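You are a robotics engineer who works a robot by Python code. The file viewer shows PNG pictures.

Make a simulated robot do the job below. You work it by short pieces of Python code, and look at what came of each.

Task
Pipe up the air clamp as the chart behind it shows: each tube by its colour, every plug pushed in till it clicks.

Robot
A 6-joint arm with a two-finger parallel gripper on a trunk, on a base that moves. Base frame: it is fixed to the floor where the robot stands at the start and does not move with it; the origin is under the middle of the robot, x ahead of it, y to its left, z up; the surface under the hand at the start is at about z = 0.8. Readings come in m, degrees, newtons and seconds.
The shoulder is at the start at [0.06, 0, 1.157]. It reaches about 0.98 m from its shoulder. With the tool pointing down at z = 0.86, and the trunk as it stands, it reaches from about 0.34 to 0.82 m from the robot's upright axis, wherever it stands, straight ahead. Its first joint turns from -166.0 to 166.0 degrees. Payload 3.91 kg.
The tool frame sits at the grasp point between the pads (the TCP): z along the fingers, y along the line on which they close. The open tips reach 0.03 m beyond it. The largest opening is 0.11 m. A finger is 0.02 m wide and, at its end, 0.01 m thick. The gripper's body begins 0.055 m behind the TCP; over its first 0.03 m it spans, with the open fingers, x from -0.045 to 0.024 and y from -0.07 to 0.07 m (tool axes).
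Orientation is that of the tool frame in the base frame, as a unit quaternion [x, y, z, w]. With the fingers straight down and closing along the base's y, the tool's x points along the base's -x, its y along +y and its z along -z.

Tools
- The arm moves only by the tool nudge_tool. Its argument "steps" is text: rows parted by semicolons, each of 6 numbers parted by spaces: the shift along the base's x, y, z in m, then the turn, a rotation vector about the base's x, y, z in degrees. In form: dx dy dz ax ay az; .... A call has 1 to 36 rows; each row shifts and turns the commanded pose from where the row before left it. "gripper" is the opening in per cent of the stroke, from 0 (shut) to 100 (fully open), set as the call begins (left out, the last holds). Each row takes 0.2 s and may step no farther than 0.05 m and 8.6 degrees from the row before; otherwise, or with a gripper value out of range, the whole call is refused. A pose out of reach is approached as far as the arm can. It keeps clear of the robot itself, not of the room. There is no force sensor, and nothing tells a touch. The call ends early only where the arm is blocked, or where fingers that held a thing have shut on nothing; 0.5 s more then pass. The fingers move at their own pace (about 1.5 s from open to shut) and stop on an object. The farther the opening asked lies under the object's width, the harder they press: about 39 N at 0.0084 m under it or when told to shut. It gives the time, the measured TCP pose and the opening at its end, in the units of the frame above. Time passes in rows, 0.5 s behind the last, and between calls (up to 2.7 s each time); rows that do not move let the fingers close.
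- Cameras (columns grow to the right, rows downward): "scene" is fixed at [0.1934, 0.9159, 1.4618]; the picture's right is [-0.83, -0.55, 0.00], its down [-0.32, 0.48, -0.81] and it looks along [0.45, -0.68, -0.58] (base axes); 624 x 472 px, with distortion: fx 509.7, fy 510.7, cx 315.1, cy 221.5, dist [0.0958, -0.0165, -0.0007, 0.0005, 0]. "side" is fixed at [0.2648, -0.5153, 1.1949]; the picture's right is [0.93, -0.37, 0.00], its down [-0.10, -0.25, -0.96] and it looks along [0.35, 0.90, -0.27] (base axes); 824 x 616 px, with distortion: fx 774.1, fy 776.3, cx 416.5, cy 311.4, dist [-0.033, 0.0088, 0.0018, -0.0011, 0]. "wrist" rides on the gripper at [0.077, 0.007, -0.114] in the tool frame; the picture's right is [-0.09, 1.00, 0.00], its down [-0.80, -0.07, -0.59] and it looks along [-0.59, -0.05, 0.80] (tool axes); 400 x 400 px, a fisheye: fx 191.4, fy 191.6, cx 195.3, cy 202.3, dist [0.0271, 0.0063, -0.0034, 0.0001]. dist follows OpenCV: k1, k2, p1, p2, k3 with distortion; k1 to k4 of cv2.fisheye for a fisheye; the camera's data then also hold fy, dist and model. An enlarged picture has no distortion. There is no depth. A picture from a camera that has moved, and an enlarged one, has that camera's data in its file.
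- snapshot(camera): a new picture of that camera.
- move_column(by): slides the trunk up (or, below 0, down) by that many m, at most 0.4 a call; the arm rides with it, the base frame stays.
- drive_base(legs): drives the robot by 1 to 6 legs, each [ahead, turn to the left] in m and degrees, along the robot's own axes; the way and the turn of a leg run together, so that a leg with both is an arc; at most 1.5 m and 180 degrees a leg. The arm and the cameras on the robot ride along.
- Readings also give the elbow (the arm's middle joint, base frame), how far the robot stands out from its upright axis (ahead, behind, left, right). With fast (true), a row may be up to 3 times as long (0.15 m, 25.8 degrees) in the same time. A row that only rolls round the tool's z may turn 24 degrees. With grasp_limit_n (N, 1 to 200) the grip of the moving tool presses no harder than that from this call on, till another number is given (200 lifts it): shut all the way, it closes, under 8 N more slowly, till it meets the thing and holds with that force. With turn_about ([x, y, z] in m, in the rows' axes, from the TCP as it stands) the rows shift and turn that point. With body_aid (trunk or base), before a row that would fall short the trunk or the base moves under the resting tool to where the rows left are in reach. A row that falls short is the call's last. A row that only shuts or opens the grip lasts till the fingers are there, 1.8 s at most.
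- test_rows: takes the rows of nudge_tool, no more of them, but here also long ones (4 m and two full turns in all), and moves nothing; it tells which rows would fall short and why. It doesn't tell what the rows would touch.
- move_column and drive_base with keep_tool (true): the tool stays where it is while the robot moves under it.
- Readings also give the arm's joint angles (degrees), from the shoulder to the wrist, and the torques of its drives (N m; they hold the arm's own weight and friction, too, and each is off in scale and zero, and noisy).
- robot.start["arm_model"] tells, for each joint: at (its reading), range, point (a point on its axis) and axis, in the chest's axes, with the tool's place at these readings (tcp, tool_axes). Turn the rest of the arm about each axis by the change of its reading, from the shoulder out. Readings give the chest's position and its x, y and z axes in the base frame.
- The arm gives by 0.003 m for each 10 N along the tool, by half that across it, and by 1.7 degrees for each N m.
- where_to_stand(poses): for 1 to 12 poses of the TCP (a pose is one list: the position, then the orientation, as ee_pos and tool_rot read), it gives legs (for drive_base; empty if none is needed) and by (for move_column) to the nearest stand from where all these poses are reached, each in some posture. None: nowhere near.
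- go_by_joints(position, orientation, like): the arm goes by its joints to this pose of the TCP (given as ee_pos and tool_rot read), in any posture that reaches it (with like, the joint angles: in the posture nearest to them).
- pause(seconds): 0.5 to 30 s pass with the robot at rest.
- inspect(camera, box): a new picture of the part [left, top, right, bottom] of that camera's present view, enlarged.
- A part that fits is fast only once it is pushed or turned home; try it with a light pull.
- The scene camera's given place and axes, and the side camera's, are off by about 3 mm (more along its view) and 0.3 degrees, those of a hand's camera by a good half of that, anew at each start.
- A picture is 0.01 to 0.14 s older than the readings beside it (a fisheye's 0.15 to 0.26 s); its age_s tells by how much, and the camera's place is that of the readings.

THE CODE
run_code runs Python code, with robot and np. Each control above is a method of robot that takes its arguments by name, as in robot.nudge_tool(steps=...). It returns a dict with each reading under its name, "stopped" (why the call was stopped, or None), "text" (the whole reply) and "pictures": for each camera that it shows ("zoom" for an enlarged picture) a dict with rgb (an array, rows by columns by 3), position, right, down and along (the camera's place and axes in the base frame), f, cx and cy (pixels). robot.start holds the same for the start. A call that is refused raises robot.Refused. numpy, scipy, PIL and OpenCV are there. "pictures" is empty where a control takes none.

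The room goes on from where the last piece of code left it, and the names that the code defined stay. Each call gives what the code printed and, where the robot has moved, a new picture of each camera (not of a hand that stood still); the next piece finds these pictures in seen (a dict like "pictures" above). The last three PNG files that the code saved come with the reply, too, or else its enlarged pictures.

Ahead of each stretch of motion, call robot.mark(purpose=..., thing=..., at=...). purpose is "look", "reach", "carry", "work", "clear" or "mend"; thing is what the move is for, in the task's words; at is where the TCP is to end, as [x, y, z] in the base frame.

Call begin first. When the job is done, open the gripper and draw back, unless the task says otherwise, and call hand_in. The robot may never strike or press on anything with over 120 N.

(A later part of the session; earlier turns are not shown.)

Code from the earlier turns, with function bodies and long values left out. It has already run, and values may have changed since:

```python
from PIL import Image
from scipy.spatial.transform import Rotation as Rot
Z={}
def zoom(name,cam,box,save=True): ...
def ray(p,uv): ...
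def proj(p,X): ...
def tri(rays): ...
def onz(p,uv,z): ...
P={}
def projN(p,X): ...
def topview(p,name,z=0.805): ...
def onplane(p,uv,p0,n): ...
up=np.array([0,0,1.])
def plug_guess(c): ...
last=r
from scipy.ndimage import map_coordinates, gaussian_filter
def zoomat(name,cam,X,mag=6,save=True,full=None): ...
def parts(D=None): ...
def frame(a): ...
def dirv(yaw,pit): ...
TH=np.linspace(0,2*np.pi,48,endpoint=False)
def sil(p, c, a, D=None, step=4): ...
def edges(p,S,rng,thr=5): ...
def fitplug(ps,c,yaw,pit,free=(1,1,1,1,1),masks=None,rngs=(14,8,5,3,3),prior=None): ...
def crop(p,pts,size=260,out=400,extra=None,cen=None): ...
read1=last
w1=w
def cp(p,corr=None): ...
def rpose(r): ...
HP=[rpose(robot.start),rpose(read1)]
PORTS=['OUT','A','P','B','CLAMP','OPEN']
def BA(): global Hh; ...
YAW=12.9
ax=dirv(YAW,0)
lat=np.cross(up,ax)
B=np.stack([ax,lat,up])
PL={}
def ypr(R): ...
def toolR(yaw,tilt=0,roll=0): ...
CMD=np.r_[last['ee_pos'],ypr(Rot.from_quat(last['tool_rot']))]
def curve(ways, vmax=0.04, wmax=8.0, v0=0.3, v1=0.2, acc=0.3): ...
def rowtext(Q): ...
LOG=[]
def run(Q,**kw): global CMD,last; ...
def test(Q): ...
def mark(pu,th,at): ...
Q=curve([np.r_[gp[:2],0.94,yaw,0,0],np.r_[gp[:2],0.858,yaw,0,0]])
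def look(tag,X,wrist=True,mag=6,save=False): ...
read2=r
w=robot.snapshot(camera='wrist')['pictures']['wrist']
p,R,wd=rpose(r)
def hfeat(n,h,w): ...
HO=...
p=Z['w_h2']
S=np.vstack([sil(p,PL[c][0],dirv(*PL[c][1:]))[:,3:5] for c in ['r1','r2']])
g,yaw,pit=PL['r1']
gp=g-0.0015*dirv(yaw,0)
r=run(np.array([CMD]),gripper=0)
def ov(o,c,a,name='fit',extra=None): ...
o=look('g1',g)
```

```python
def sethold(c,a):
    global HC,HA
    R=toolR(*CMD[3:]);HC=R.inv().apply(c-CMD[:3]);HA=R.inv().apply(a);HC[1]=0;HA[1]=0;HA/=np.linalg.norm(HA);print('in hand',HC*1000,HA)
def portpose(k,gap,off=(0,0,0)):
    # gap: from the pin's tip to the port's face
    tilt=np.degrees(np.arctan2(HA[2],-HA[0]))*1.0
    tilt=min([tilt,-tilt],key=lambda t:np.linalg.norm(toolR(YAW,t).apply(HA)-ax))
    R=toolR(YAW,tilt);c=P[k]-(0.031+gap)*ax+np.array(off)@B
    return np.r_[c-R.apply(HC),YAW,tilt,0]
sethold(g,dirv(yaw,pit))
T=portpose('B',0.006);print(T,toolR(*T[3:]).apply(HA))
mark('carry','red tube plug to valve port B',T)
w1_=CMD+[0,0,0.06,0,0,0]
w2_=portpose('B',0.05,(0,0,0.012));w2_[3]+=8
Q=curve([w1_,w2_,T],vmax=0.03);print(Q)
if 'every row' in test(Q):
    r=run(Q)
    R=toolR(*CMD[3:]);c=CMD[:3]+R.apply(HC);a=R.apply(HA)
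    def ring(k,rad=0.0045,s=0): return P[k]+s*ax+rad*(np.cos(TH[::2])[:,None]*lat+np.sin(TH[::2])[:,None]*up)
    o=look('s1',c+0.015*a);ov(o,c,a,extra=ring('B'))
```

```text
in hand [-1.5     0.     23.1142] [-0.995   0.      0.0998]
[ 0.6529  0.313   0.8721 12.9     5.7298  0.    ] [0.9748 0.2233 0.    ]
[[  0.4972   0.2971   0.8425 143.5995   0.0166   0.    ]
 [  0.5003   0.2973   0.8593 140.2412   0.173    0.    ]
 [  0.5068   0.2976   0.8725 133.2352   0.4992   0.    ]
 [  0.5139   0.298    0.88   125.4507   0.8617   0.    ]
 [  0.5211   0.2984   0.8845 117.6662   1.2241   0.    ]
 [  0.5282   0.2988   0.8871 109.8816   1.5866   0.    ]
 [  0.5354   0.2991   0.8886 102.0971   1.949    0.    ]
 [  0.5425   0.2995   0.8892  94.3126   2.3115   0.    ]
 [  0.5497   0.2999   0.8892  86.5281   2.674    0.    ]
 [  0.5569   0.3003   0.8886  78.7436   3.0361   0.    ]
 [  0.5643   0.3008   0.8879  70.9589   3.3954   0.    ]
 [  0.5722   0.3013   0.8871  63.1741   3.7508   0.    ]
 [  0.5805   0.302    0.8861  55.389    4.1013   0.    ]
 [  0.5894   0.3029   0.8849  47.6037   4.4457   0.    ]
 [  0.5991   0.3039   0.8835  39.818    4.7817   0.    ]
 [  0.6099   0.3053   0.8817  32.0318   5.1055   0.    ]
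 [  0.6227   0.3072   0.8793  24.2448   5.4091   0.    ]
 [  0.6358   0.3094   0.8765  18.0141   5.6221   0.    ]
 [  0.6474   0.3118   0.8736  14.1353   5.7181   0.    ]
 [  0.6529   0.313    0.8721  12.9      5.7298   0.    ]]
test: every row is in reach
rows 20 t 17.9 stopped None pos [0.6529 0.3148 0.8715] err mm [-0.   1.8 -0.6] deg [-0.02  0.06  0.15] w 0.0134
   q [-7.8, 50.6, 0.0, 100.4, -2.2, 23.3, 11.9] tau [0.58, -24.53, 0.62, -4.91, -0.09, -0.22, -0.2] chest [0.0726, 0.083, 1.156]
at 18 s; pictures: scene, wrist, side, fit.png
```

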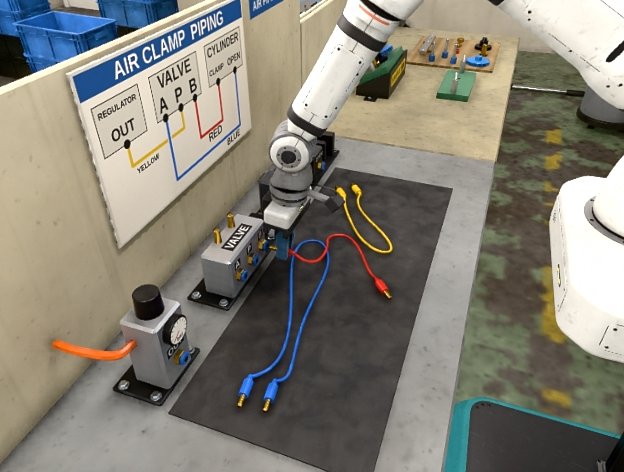

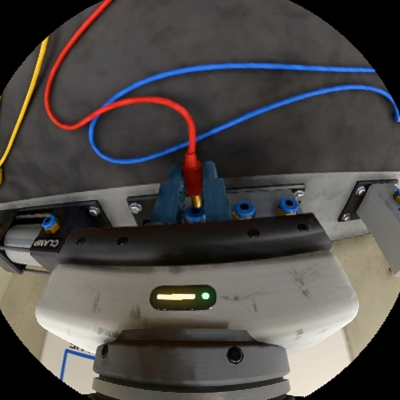

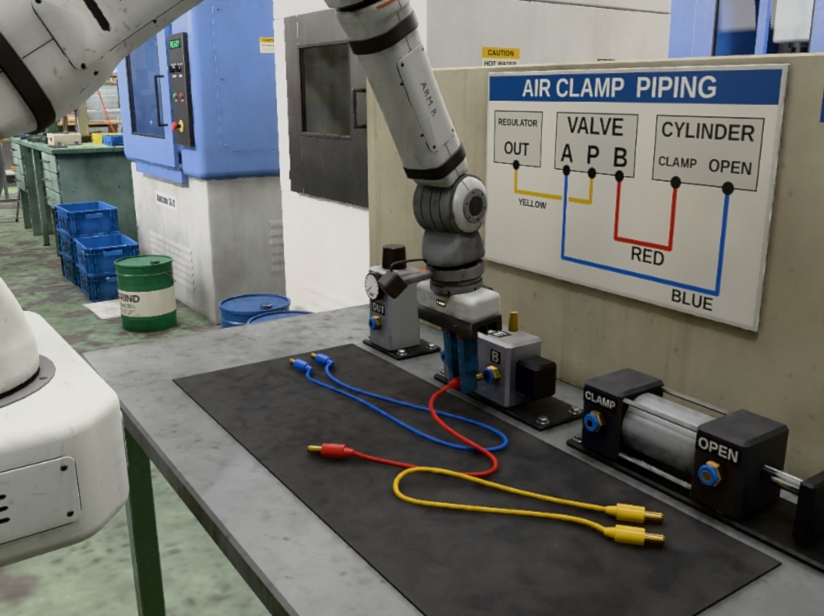

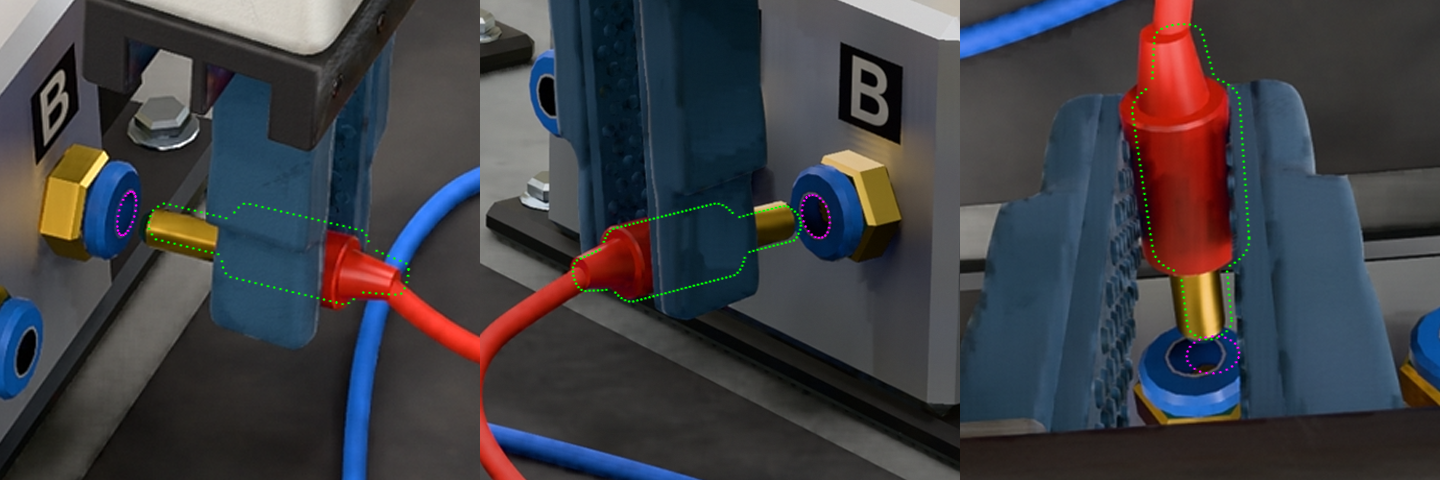

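```python
def hidden(p,X,pos,R,w=0.0145,m=0.0015):
    o=R.inv().apply(p['position']-pos);Y=R.inv().apply(X-pos);d=Y-o;hid=np.zeros(len(Y),bool)
    boxes=[([-.026,-.064,-.13],[.026,.064,-.053]),([-.047,-.02,-.12],[0,.02,-.06])]
    for s in(1,-1):
        for (xw,th,z0,z1) in[(.0102,.0095,-.06,.030),(.0115,.0135,-.06,.003)]:
            ys=sorted([s*(w/2),s*(w/2+th+m)]);boxes.append(([-xw-m,ys[0],z0],[xw+m,ys[1],z1+m]))
    for lo,hi in boxes:
        t0=(np.array(lo)-o)/d;t1=(np.array(hi)-o)/d
        tn=np.minimum(t0,t1).max(1);tf=np.maximum(t0,t1).min(1);hid|=(tn<tf)&(tn<1)&(tf>0)
    return hid
def lockport(p,k,rng=16):
    # shift the camera so that the port's ring falls where it is seen
    rgb=gaussian_filter(p['rgb'].astype(float),(0.6,0.6,0));sat=(rgb[...,2]-rgb[...,0])/(rgb.sum(-1)+40);red=rgb[...,0]/100
    a=projN(p,ring(k,0.0044));b=projN(p,ring(k,0.0056));cc=projN(p,ring(k,0.0034));best=(-9,0,0)
    D=np.arange(-rng,rng+.1,0.33);U,V=np.meshgrid(D,D)
    f=lambda im,q:map_coordinates(im,[q[:,1]+V[...,None],q[:,0]+U[...,None]],order=1,mode='nearest')
    sc=(np.clip(f(sat,b)-f(sat,a),0,0.4)+np.clip(f(red,a)-np.maximum(f(red,cc),f(red,b)),0,0.4)).mean(-1)
    i=np.unravel_index(sc.argmax(),sc.shape);du,dv=U[i],V[i]
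    z=(P[k]-p['position'])@p['along'];q=dict(p);q['position']=p['position']-(du*p['right']+dv*p['down'])*z/p['f']
    return q,(round(du,1),round(dv,1),round(sc.max(),2))
def ov2(ps,c,a,k,dat=None,name='fit'):
    ims=[]
    for i,p in enumerate(ps):
        sz={'scene':250,'side':380,'wrist':300}[p['cam']]
        S=sil(p,c,a)[:,3:5] if dat is None else projN(p,c+dat[i][0][:,:3]@np.stack(frame(a)))
        ims.append(crop(p,S,sz,520,extra=projN(p,ring(k,0.0044)),cen=projN(p,c+0.012*a)[0]))
    Image.fromarray(np.hstack(ims)).save(name+'.png')
def measure(o,k,use=('sc','sd','w'),init=(0,0,0),lock=True,name='fit',rngs=(9,6,4,3,2.5)):
    R=toolR(*CMD[3:]);c0=CMD[:3]+R.apply(HC);a0=R.apply(HA);ps=[]
    for n in use:
        if n=='w':
            q,info=lockport(o['w'],k);print('wrist lock',info);ps.append(q)
        else: ps.append(cp(o[n]))
    def mk(p):
        def f(S,x):
            X=x[:3]/1000+S[:,:3]@np.stack(frame(dirv(*x[3:])))
            return ~hidden(p,X,x[:3]/1000-R.apply(HC),R)&((X-P[k])@ax<-0.001)
        return f
    y0=np.degrees(np.arctan2(a0[1],a0[0]));p0=np.degrees(np.arcsin(a0[2]))
    c,yaw,pit,e,dat=fitplug(ps,c0+np.array(init)@B,y0,p0,masks=[mk(p) for p in ps],rngs=rngs,prior=[5,5,5,1,3])
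    a=dirv(yaw,pit);tip=B@(c+0.031*a-P[k])
    print('tip-port mm',np.round(tip*1000,2),'body-expected',np.round(B@(c-c0)*1000,2),'yaw,pit',round(yaw-YAW,2),round(pit,2),'res',round(e,2),[len(d[0]) for d in dat])
    ov2(ps,c,a,k,dat,name);return c,a
c,a=measure(o,'B',('sc','sd'));c,a=measure(o,'B',('w','sd'));c,a=measure(o,'B',('sc','w'));c,a=measure(o,'B')
```

```text
tip-port mm [-5.27  2.4  -0.22] body-expected [ 0.73  2.04 -0.25] yaw,pit 0.67 0.05 res 0.46 [36, 52]
wrist lock (np.float64(-14.4), np.float64(1.5), np.float64(0.41))
tip-port mm [-5.94  1.72 -0.09] body-expected [ 0.06  1.78 -0.23] yaw,pit -0.11 0.25 res 0.5 [55, 44]
wrist lock (np.float64(-14.4), np.float64(1.5), np.float64(0.41))
tip-port mm [-5.95  1.71 -0.41] body-expected [ 0.05  1.77 -0.43] yaw,pit -0.11 0.03 res 0.58 [37, 53]
wrist lock (np.float64(-14.4), np.float64(1.5), np.float64(0.41))
tip-port mm [-5.72  1.84 -0.29] body-expected [ 0.28  1.81 -0.28] yaw,pit 0.05 -0.03 res 0.56 [39, 47, 53]
at 18 s; pictures: fit.png
```

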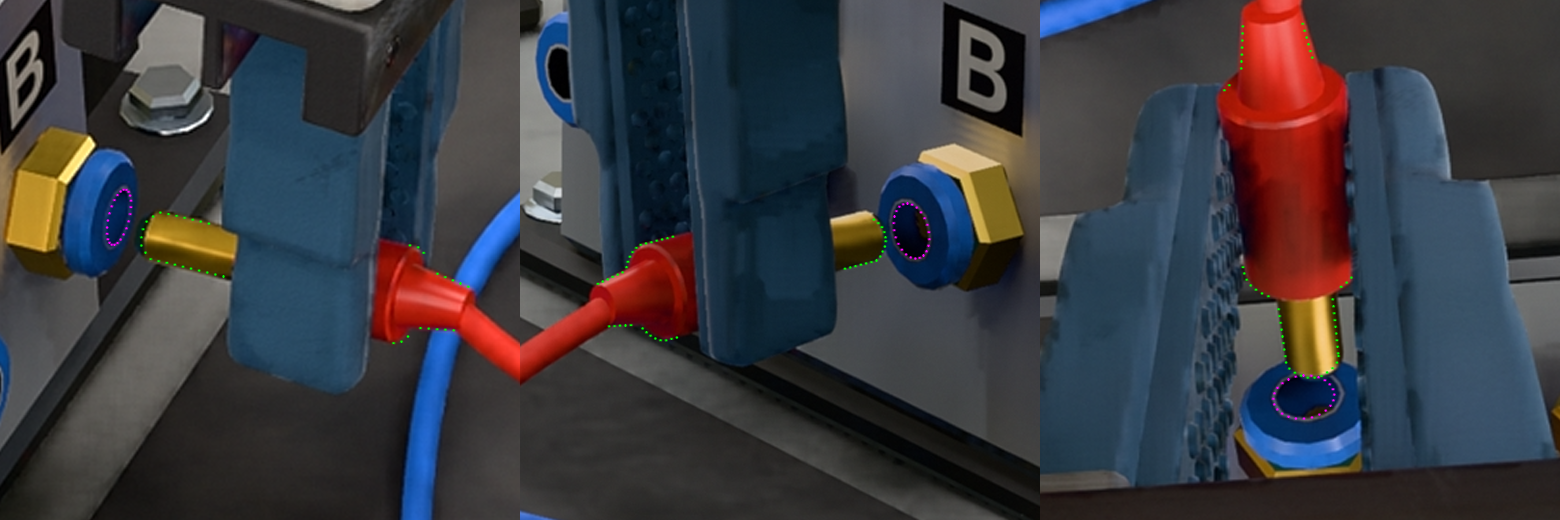

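```python
def resync(c,a):
    global HA
    R=toolR(*CMD[3:]);CMD[:3]=c-R.apply(HC)
resync(c,a)
mark('work','push red plug into valve port B',portpose('B',-0.018))
r=run(np.array([portpose('B',g_) for g_ in [0.004,0.002,-0.001,-0.004]]))
o=look('s2',P['B']-0.012*ax);c,a=measure(o,'B')
```

```text
rows 4 t 19.0 stopped None pos [0.6622 0.3154 0.8716] err mm [-0.5  0.2 -0.5] deg [0.09 0.06 0.15] w 0.0134
   q [-7.3, 51.3, 0.0, 98.6, -1.8, 24.5, 11.0] tau [2.33, -25.65, 0.62, -5.93, -0.15, -0.65, -0.16] chest [0.0722, 0.0831, 1.156]
wrist lock (np.float64(-0.5), np.float64(2.8), np.float64(0.24))
tip-port mm [ 2.99 -0.71 -0.13] body-expected [-1.01 -0.63 -0.17] yaw,pit -0.15 0.07 res 0.39 [27, 36, 15]
at 19 s; pictures: scene, wrist, side, fit.png
```

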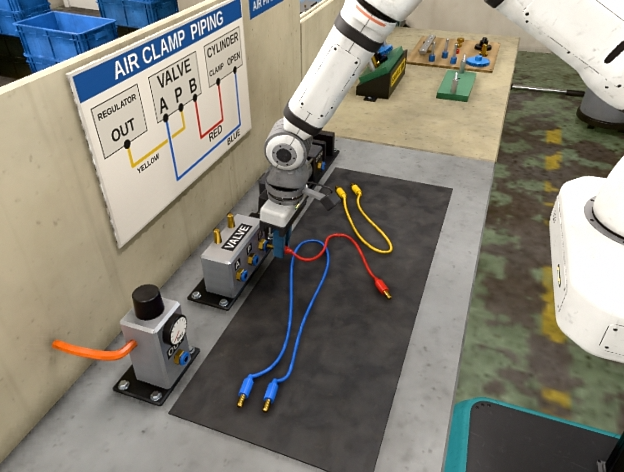

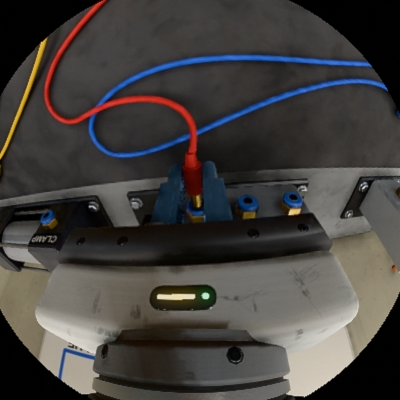

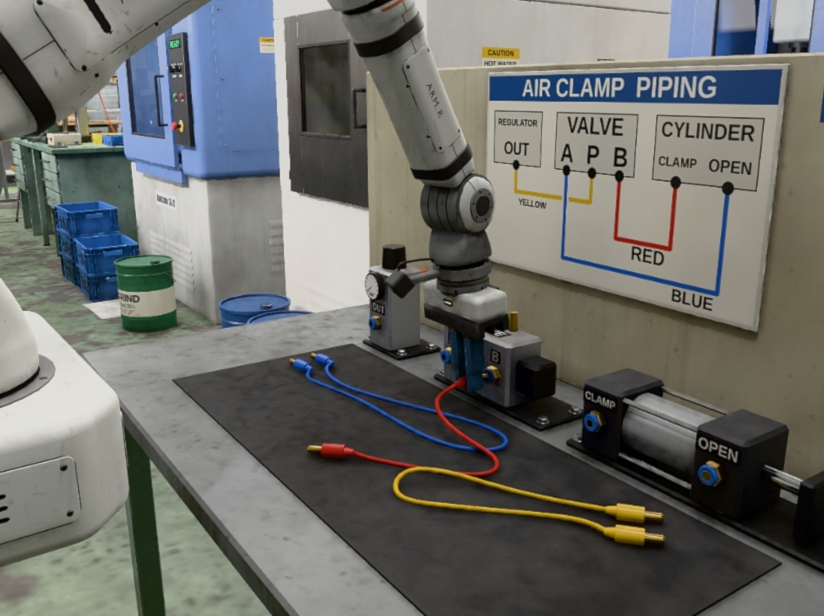

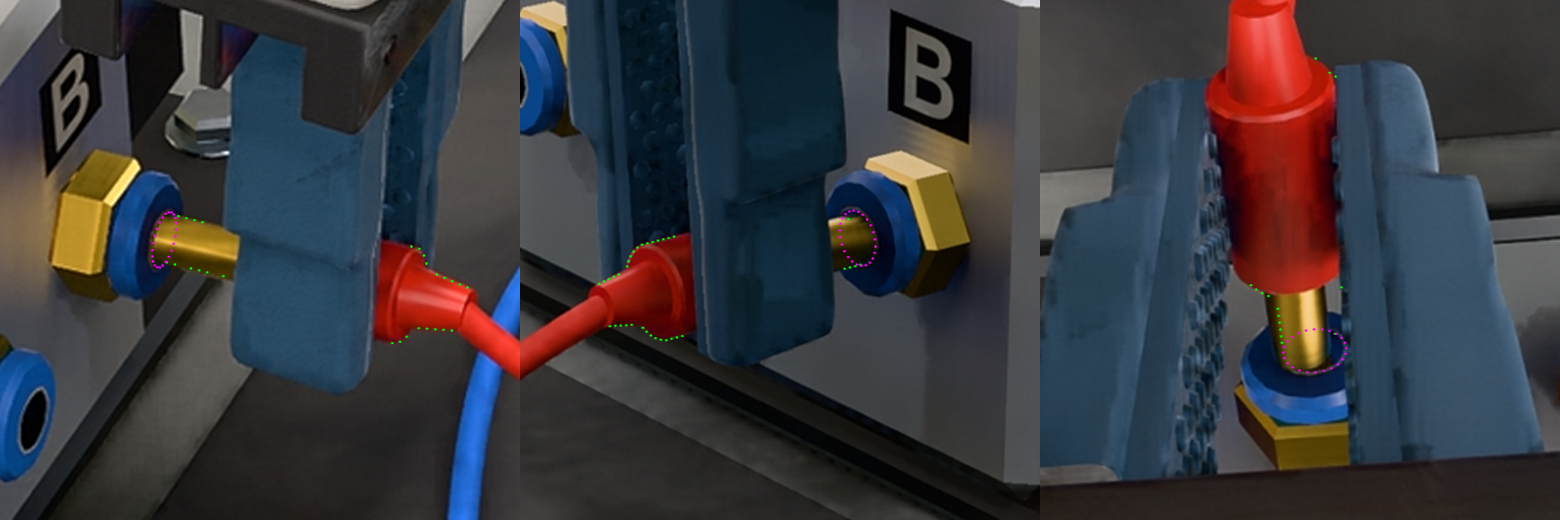

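```python
c,a=measure(o,'B',('sc','sd'))
AM=robot.start['arm_model']
def fk(r):
    q=np.array(r['joint angles'])-AM['at'];R=np.eye(3);t=np.zeros(3);pts=[];axs=[]
    for i in range(7):
        p_=R@np.array(AM['point'][i])+t;a_=R@np.array(AM['axis'][i]);pts.append(p_);axs.append(a_)
        D=Rot.from_rotvec(a_*np.radians(q[i])).as_matrix();R=D@R;t=D@(t-p_)+p_
    C=np.array(r['chest axes']).T;c0=np.array(r['chest position'])
    return np.array(pts)@C.T+c0,np.array(axs)@C.T,C@(R@np.array(AM['tcp'])+t)+c0
def force(r,r0):
    pts,axs,tcp=fk(r);X=tcp+toolR(*CMD[3:]).apply(HC+0.02*HA);J=np.cross(axs,X-pts);idx=[0,1,3,4,5]
    dt=(np.array(r['joint torques'])-r0['joint torques'])[idx];w=np.array([1,.6,1,3,3])
    F=np.linalg.lstsq(J[idx]*w[:,None],dt*w,rcond=None)[0];print('force on plug (along, left, up)',np.round(B@F,1));return B@F
rfree=LOG[-2][1];force(r,rfree)
r=run(np.array([portpose('B',g_,(0,0.0003,0)) for g_ in [-0.007,-0.011,-0.015,-0.018,-0.020,-0.0215]]));force(r,rfree)
o=look('s3',P['B']-0.005*ax);c,a=measure(o,'B',('sc','sd'),init=(-0.0035,0,0))
def show(o,X,name='raw',sz=(220,340,280)):
    Image.fromarray(np.hstack([crop(cp(o[k]) if k!='w' else o[k],np.zeros((0,2)),s,520,cen=projN(cp(o[k]) if k!='w' else o[k],X)[0]) for k,s in zip(['sc','sd','w'],sz) if k in o])).save(name+'.png')
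show(o,P['B']-0.008*ax)
```

```text
tip-port mm [ 3.05 -0.15 -0.13] body-expected [-0.95 -0.42 -0.16] yaw,pit 0.5 0.06 res 0.05 [29, 34]
force on plug (along, left, up) [ 2.1 -2.3  0.8]
rows 6 t 20.7 stopped None pos [0.675  0.3181 0.8716] err mm [-4.7 -1.3 -0.5] deg [-0.03 -0.53  0.11] w 0.0134
   q [-7.2, 52.6, 0.0, 95.2, -1.7, 27.1, 10.7] tau [1.96, -27.14, 0.66, -9.86, -0.34, -2.68, -0.15] chest [0.0709, 0.0839, 1.1565]
force on plug (along, left, up) [11.2 -0.6 -1.6]
tip-port mm [14.76  0.23  0.07] body-expected [-6.74 -0.12  0.27] yaw,pit 0.08 -0.36 res 0.43 [17, 28]
at 21 s; pictures: scene, wrist, side, fit.png, raw.png
```

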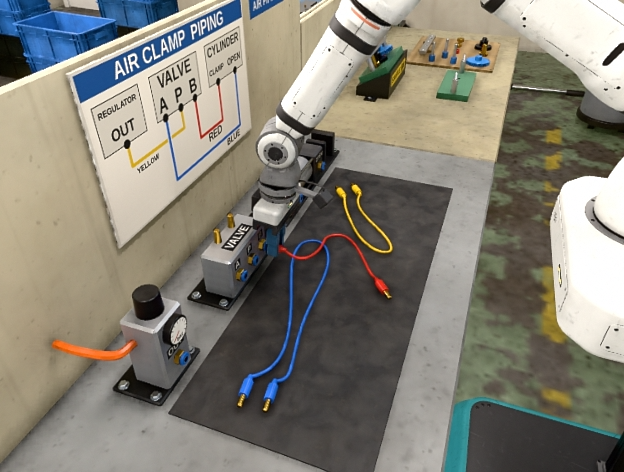

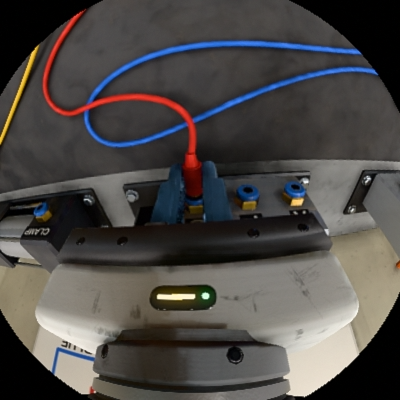

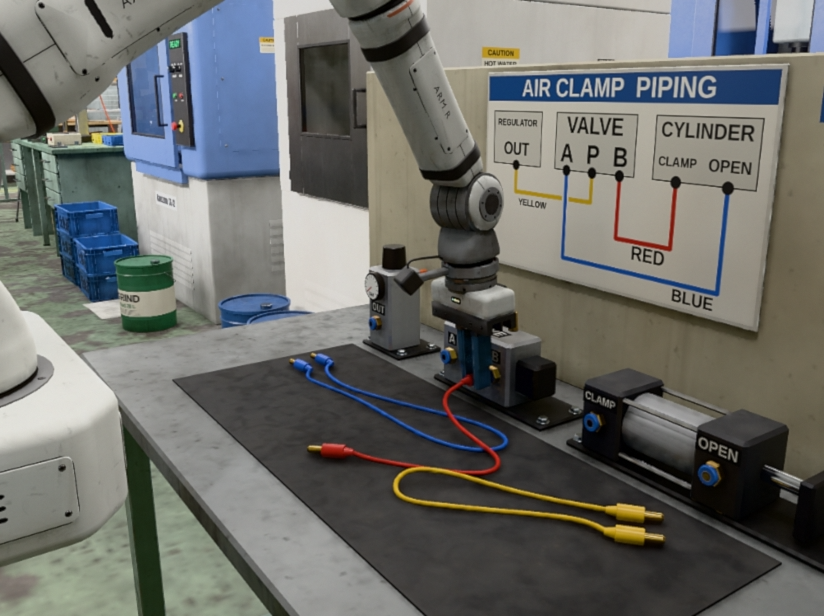

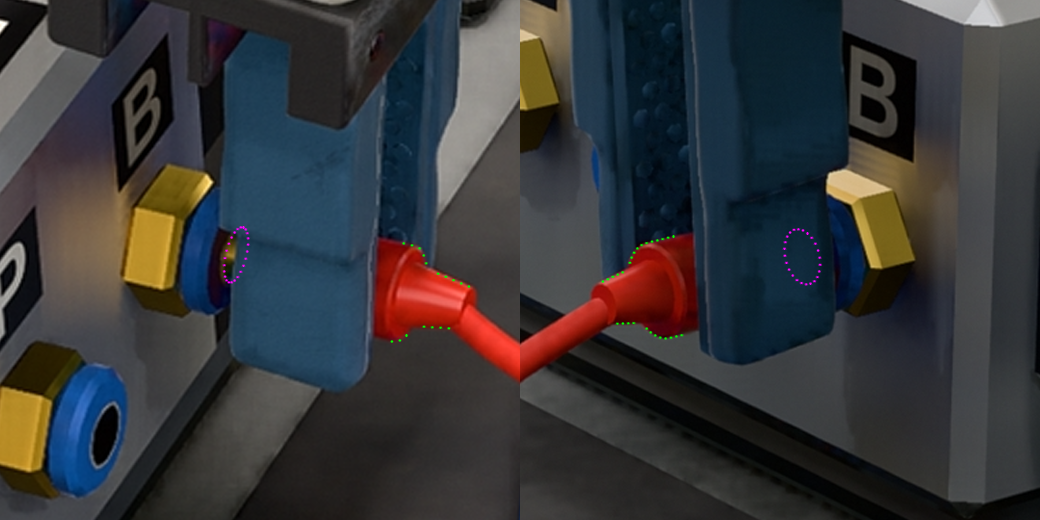

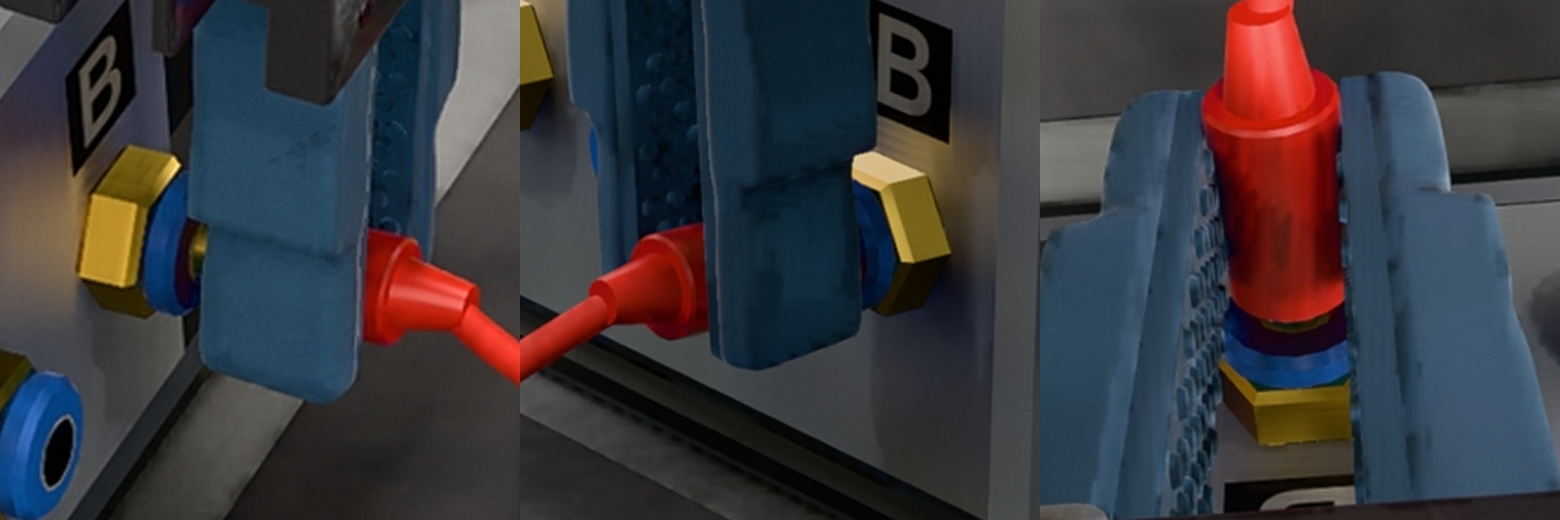

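```python
r=run(np.array([portpose('B',g_,(0,0.0003,0)) for g_ in [-0.024,-0.0265,-0.0285,-0.030]]));force(r,rfree)
o=look('s4',P['B']-0.005*ax);c,a=measure(o,'B',('sc','sd'),init=(-0.013,0,0))
show(o,P['B']-0.008*ax)
```

```text
rows 4 t 21.7 stopped None pos [0.678  0.3182 0.8731] err mm [-10.   -3.1   1. ] deg [ 0.08 -1.34  0.08] w 0.0134
   q [-7.0, 53.3, 0.0, 93.7, -1.2, 28.8, 10.1] tau [4.34, -30.93, 0.66, -16.77, -0.53, -6.57, -0.18] chest [0.0697, 0.0832, 1.1563]
force on plug (along, left, up) [28.5 -1.4 -5.2]
tip-port mm [18.44  0.24  0.1 ] body-expected [-11.55  -0.09   0.4 ] yaw,pit 0.05 -0.57 res 0.06 [18, 28]
at 22 s; pictures: scene, wrist, side, fit.png, raw.png
```

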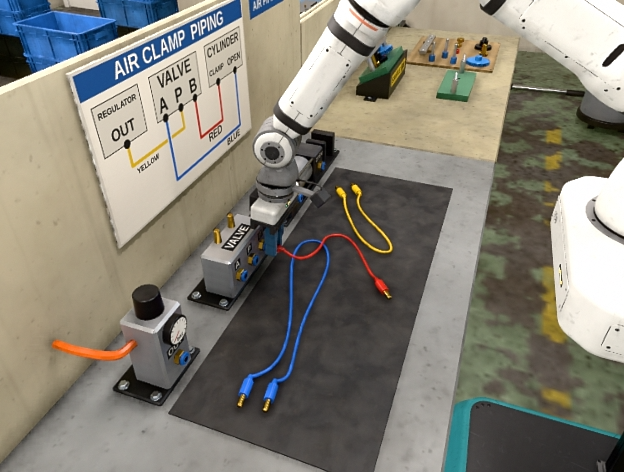

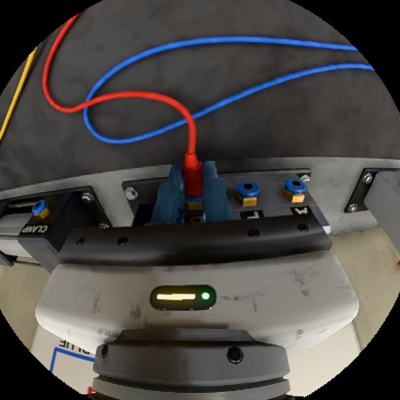

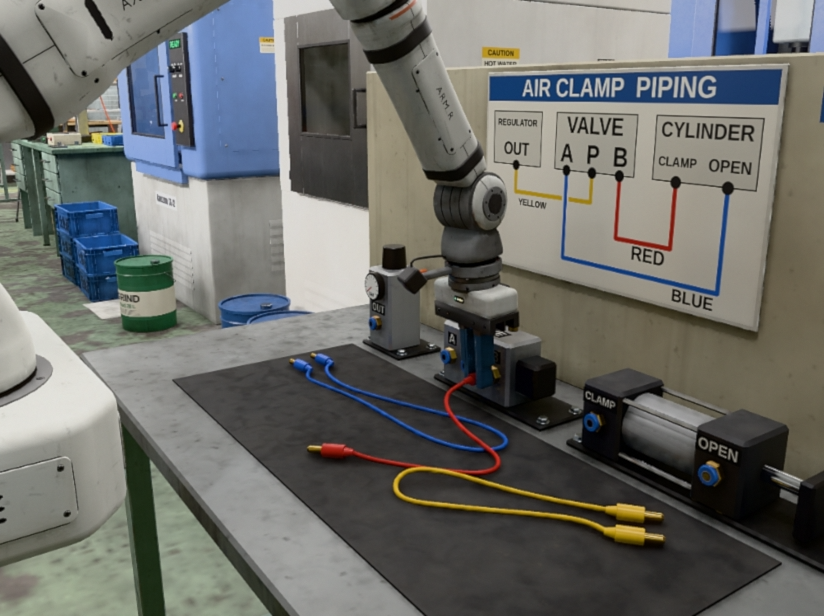

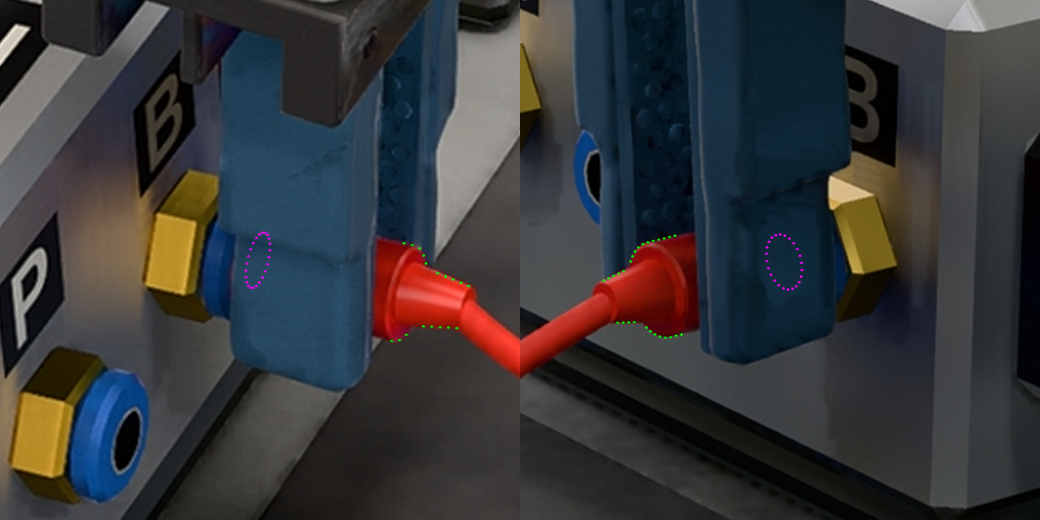

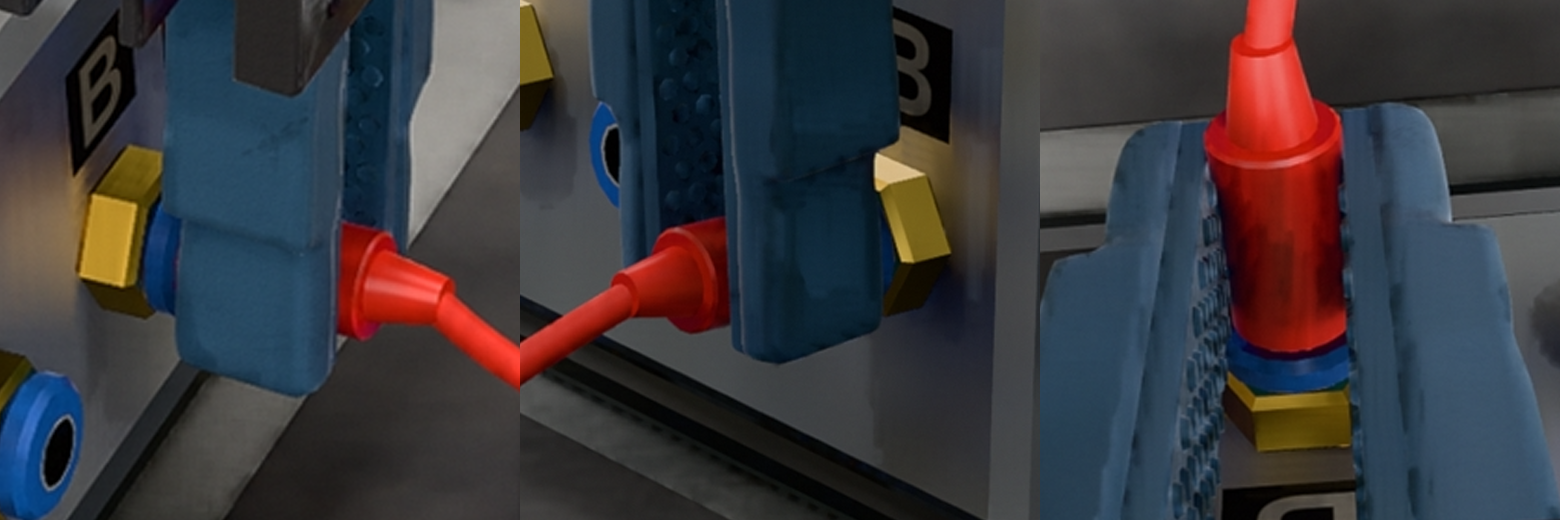

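```python
mark('work','light pull on red plug in valve port B',portpose('B',-0.018))
r=run(np.array([portpose('B',g_,(0,0.0003,0)) for g_ in [-0.025,-0.020,-0.017,-0.0155]]));force(r,rfree)
o=look('s5',P['B']-0.005*ax);c,a=measure(o,'B',('sc','sd'),init=(0.002,0,0))
show(o,P['B']-0.008*ax)
```

```text
rows 4 t 22.7 stopped None pos [0.676  0.318  0.8713] err mm [ 2.2 -0.1 -0.8] deg [0.08 0.18 0.25] w 0.0134
   q [-7.1, 52.4, 0.0, 95.7, -1.6, 26.0, 10.6] tau [2.27, -24.38, 0.73, -2.83, -0.21, 1.22, -0.16] chest [0.0726, 0.0837, 1.1566]
force on plug (along, left, up) [-6.1 -3.6  3.6]
tip-port mm [18.38  0.19  0.25] body-expected [ 2.89 -0.15 -0.26] yaw,pit 0.08 0.94 res 0.06 [18, 28]
at 23 s; pictures: scene, wrist, side, fit.png, raw.png
```

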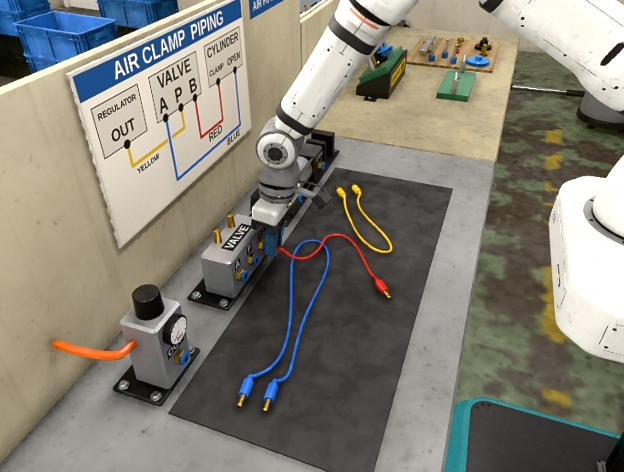

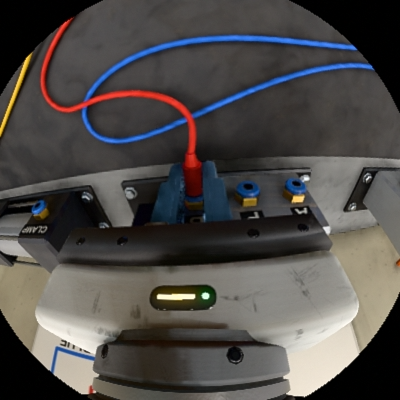

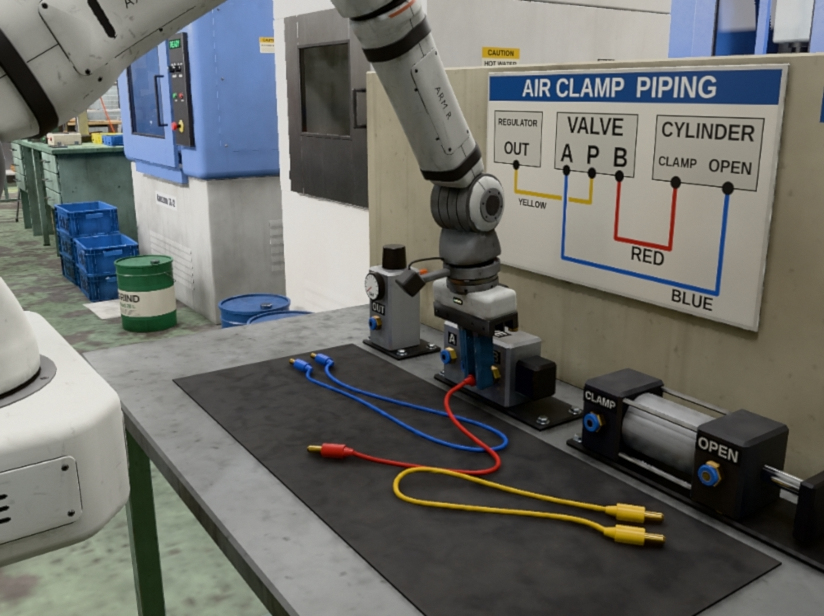

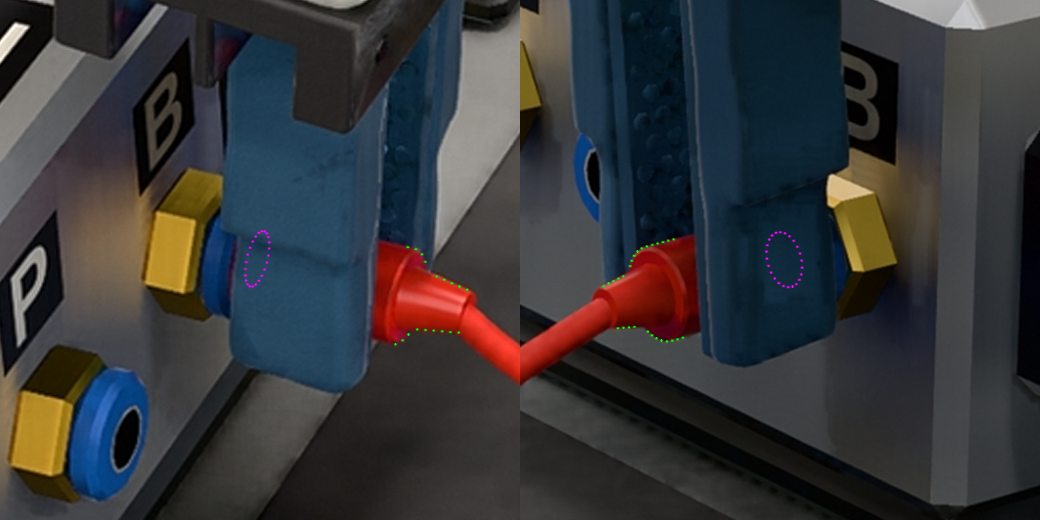

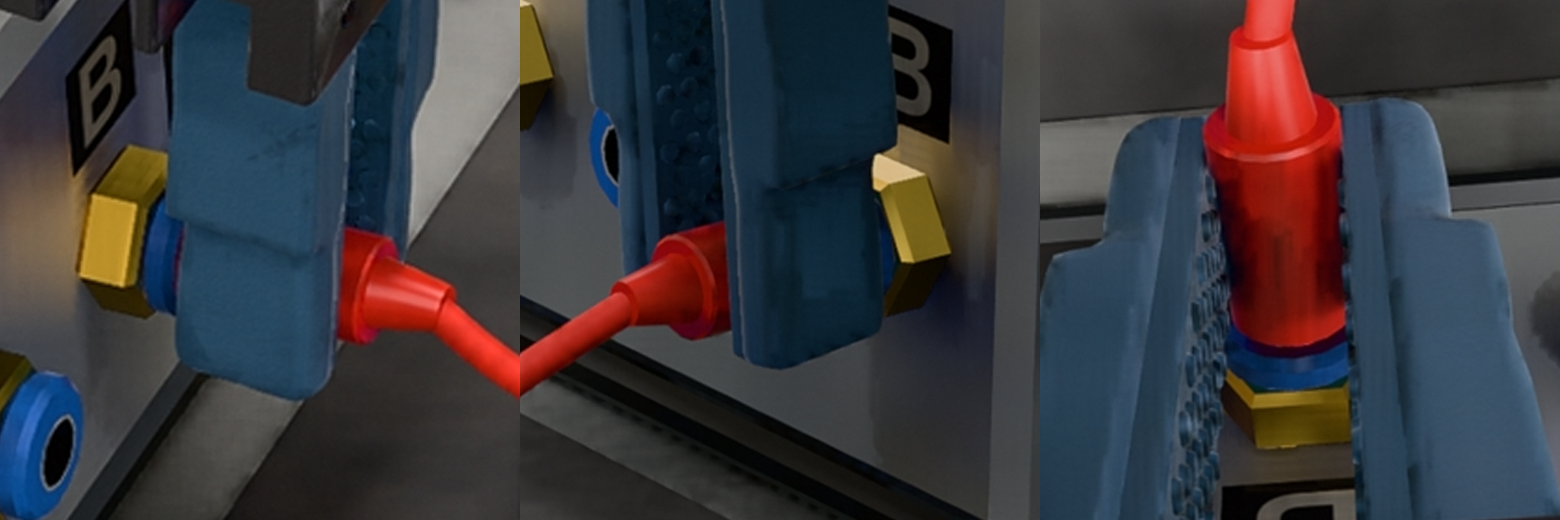

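```python
def refit(c,g=None,yaw=None,pit=None,rngs=(14,8,5,3,3)):
    if g is None: g,yaw,pit=PL[c]
    o=look('p',g,wrist=False);ps=[cp(o['sc']),cp(o['sd'])]
    f=fitplug(ps,g,yaw,pit,rngs=rngs);print(c,f[0],np.round(f[1:4],2),'moved',np.round((f[0]-PL[c][0])*1000,1));PL[c]=f[:3]
    ov(o,f[0],dirv(f[1],f[2]),'fit_'+c)
refit('r2')
```

```text
r2 [0.473  0.2641 0.8098] [145.49  -1.7    0.05] moved [-0.5 -0.5  0.2]
at 23 s; pictures: fit_r2.png
```

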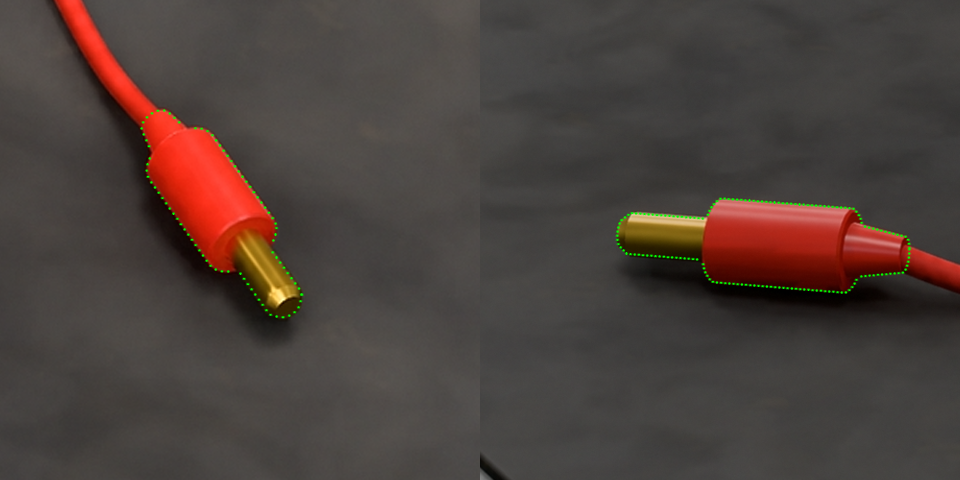

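```python
def grasppose(c,tilt=0,back=0.0015,ztip=0.8037):
    g,yaw,pit=PL[c];gp=g-back*dirv(yaw,0);R=toolR(yaw,tilt);t=np.radians(tilt)
    zt=ztip+0.009*abs(np.sin(t))          # middle of the finger tips
    d=(gp[2]-zt)/np.cos(t)
    return np.r_[gp-R.apply([0,0,0.030-d]),yaw,tilt,0]
def release(k,col):
    mark('clear',col+' plug in port '+k,CMD[:3]+[0,0,0.04])
    q=portpose(k,-0.018);return run(np.array([q]),gripper=29)
release('B','red')
CMD[:3]-=0.0008*lat
G=grasppose('r2');print(G)
mark('reach','red tube, second plug',G)
w1_=CMD+np.r_[-0.008*ax+[0,0,0.055],0,0,0];w2_=G+[0,0,0.075,0,0,0]
Q=curve([w1_,w2_,G],vmax=0.03,v1=0.15,acc=0.25);print(Q)
if last['grip_width']>0.027 and 'every row' in test(Q):
    r=run(Q)
    g,yaw,pit=PL['r2'];o=look('g2',g);ov(o,g,dirv(yaw,pit))
    show(look('chk',P['B'],wrist=False),P['B']-0.008*ax)
```

```text
rows 1 t 23.5 stopped None pos [0.6771 0.3174 0.8714] err mm [ 0.8 -0.9 -0.7] deg [-0.02 -0.18  0.07] w 0.0324
   q [-7.0, 52.6, 0.0, 95.4, -1.8, 26.6, 10.6] tau [-0.23, -25.02, 0.64, -5.56, -0.16, -0.01, -0.13] chest [0.0721, 0.0833, 1.1567]
[  0.4743   0.2632   0.8337 145.4873   0.       0.    ]
[[  0.6746   0.3171   0.8808  13.356    5.7101   0.    ]
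 [  0.6676   0.3153   0.8949  16.7423   5.5637   0.    ]
 [  0.6567   0.3124   0.9053  23.0722   5.2902   0.    ]
 [  0.644    0.309    0.912   30.9846   4.9482   0.    ]
 [  0.6317   0.3057   0.9158  38.8969   4.6063   0.    ]
 [  0.6196   0.3025   0.9179  46.8092   4.2644   0.    ]
 [  0.6077   0.2993   0.919   54.7216   3.9224   0.    ]
 [  0.5959   0.2961   0.9192  62.6339   3.5805   0.    ]
 [  0.5842   0.2929   0.9189  70.5463   3.2386   0.    ]
 [  0.5726   0.2898   0.918   78.4586   2.8966   0.    ]
 [  0.561    0.2867   0.9167  86.371    2.5547   0.    ]
 [  0.5494   0.2835   0.9147  94.2833   2.2128   0.    ]
 [  0.5378   0.2804   0.9119 102.1957   1.8708   0.    ]
 [  0.5262   0.2773   0.9082 110.108    1.5289   0.    ]
 [  0.5145   0.2741   0.903  118.0204   1.187    0.    ]
 [  0.5029   0.271    0.8958 125.9327   0.8451   0.    ]
 [  0.4913   0.2679   0.885  133.845    0.5031   0.    ]
 [  0.4809   0.265    0.8684 140.9662   0.1954   0.    ]
 [  0.4755   0.2636   0.85   144.6237   0.0373   0.    ]
 [  0.4744   0.2633   0.8382 145.4273   0.0026   0.    ]
 [  0.4743   0.2632   0.8337 145.4873   0.       0.    ]]
test: every row is in reach
rows 21 t 28.1 stopped None pos [0.4733 0.2622 0.8335] err mm [-1.  -1.  -0.2] deg [-0.4   0.04  0.25] w 0.0324
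   q [-10.5, 46.5, 0.0, 129.3, 0.2, 4.5, -119.9] tau [0.73, -20.0, 0.69, -2.06, -0.1, -0.11, -0.16] chest [0.0721, 0.0834, 1.1567]
at 28 s; pictures: scene, wrist, side, fit.png, raw.png
```

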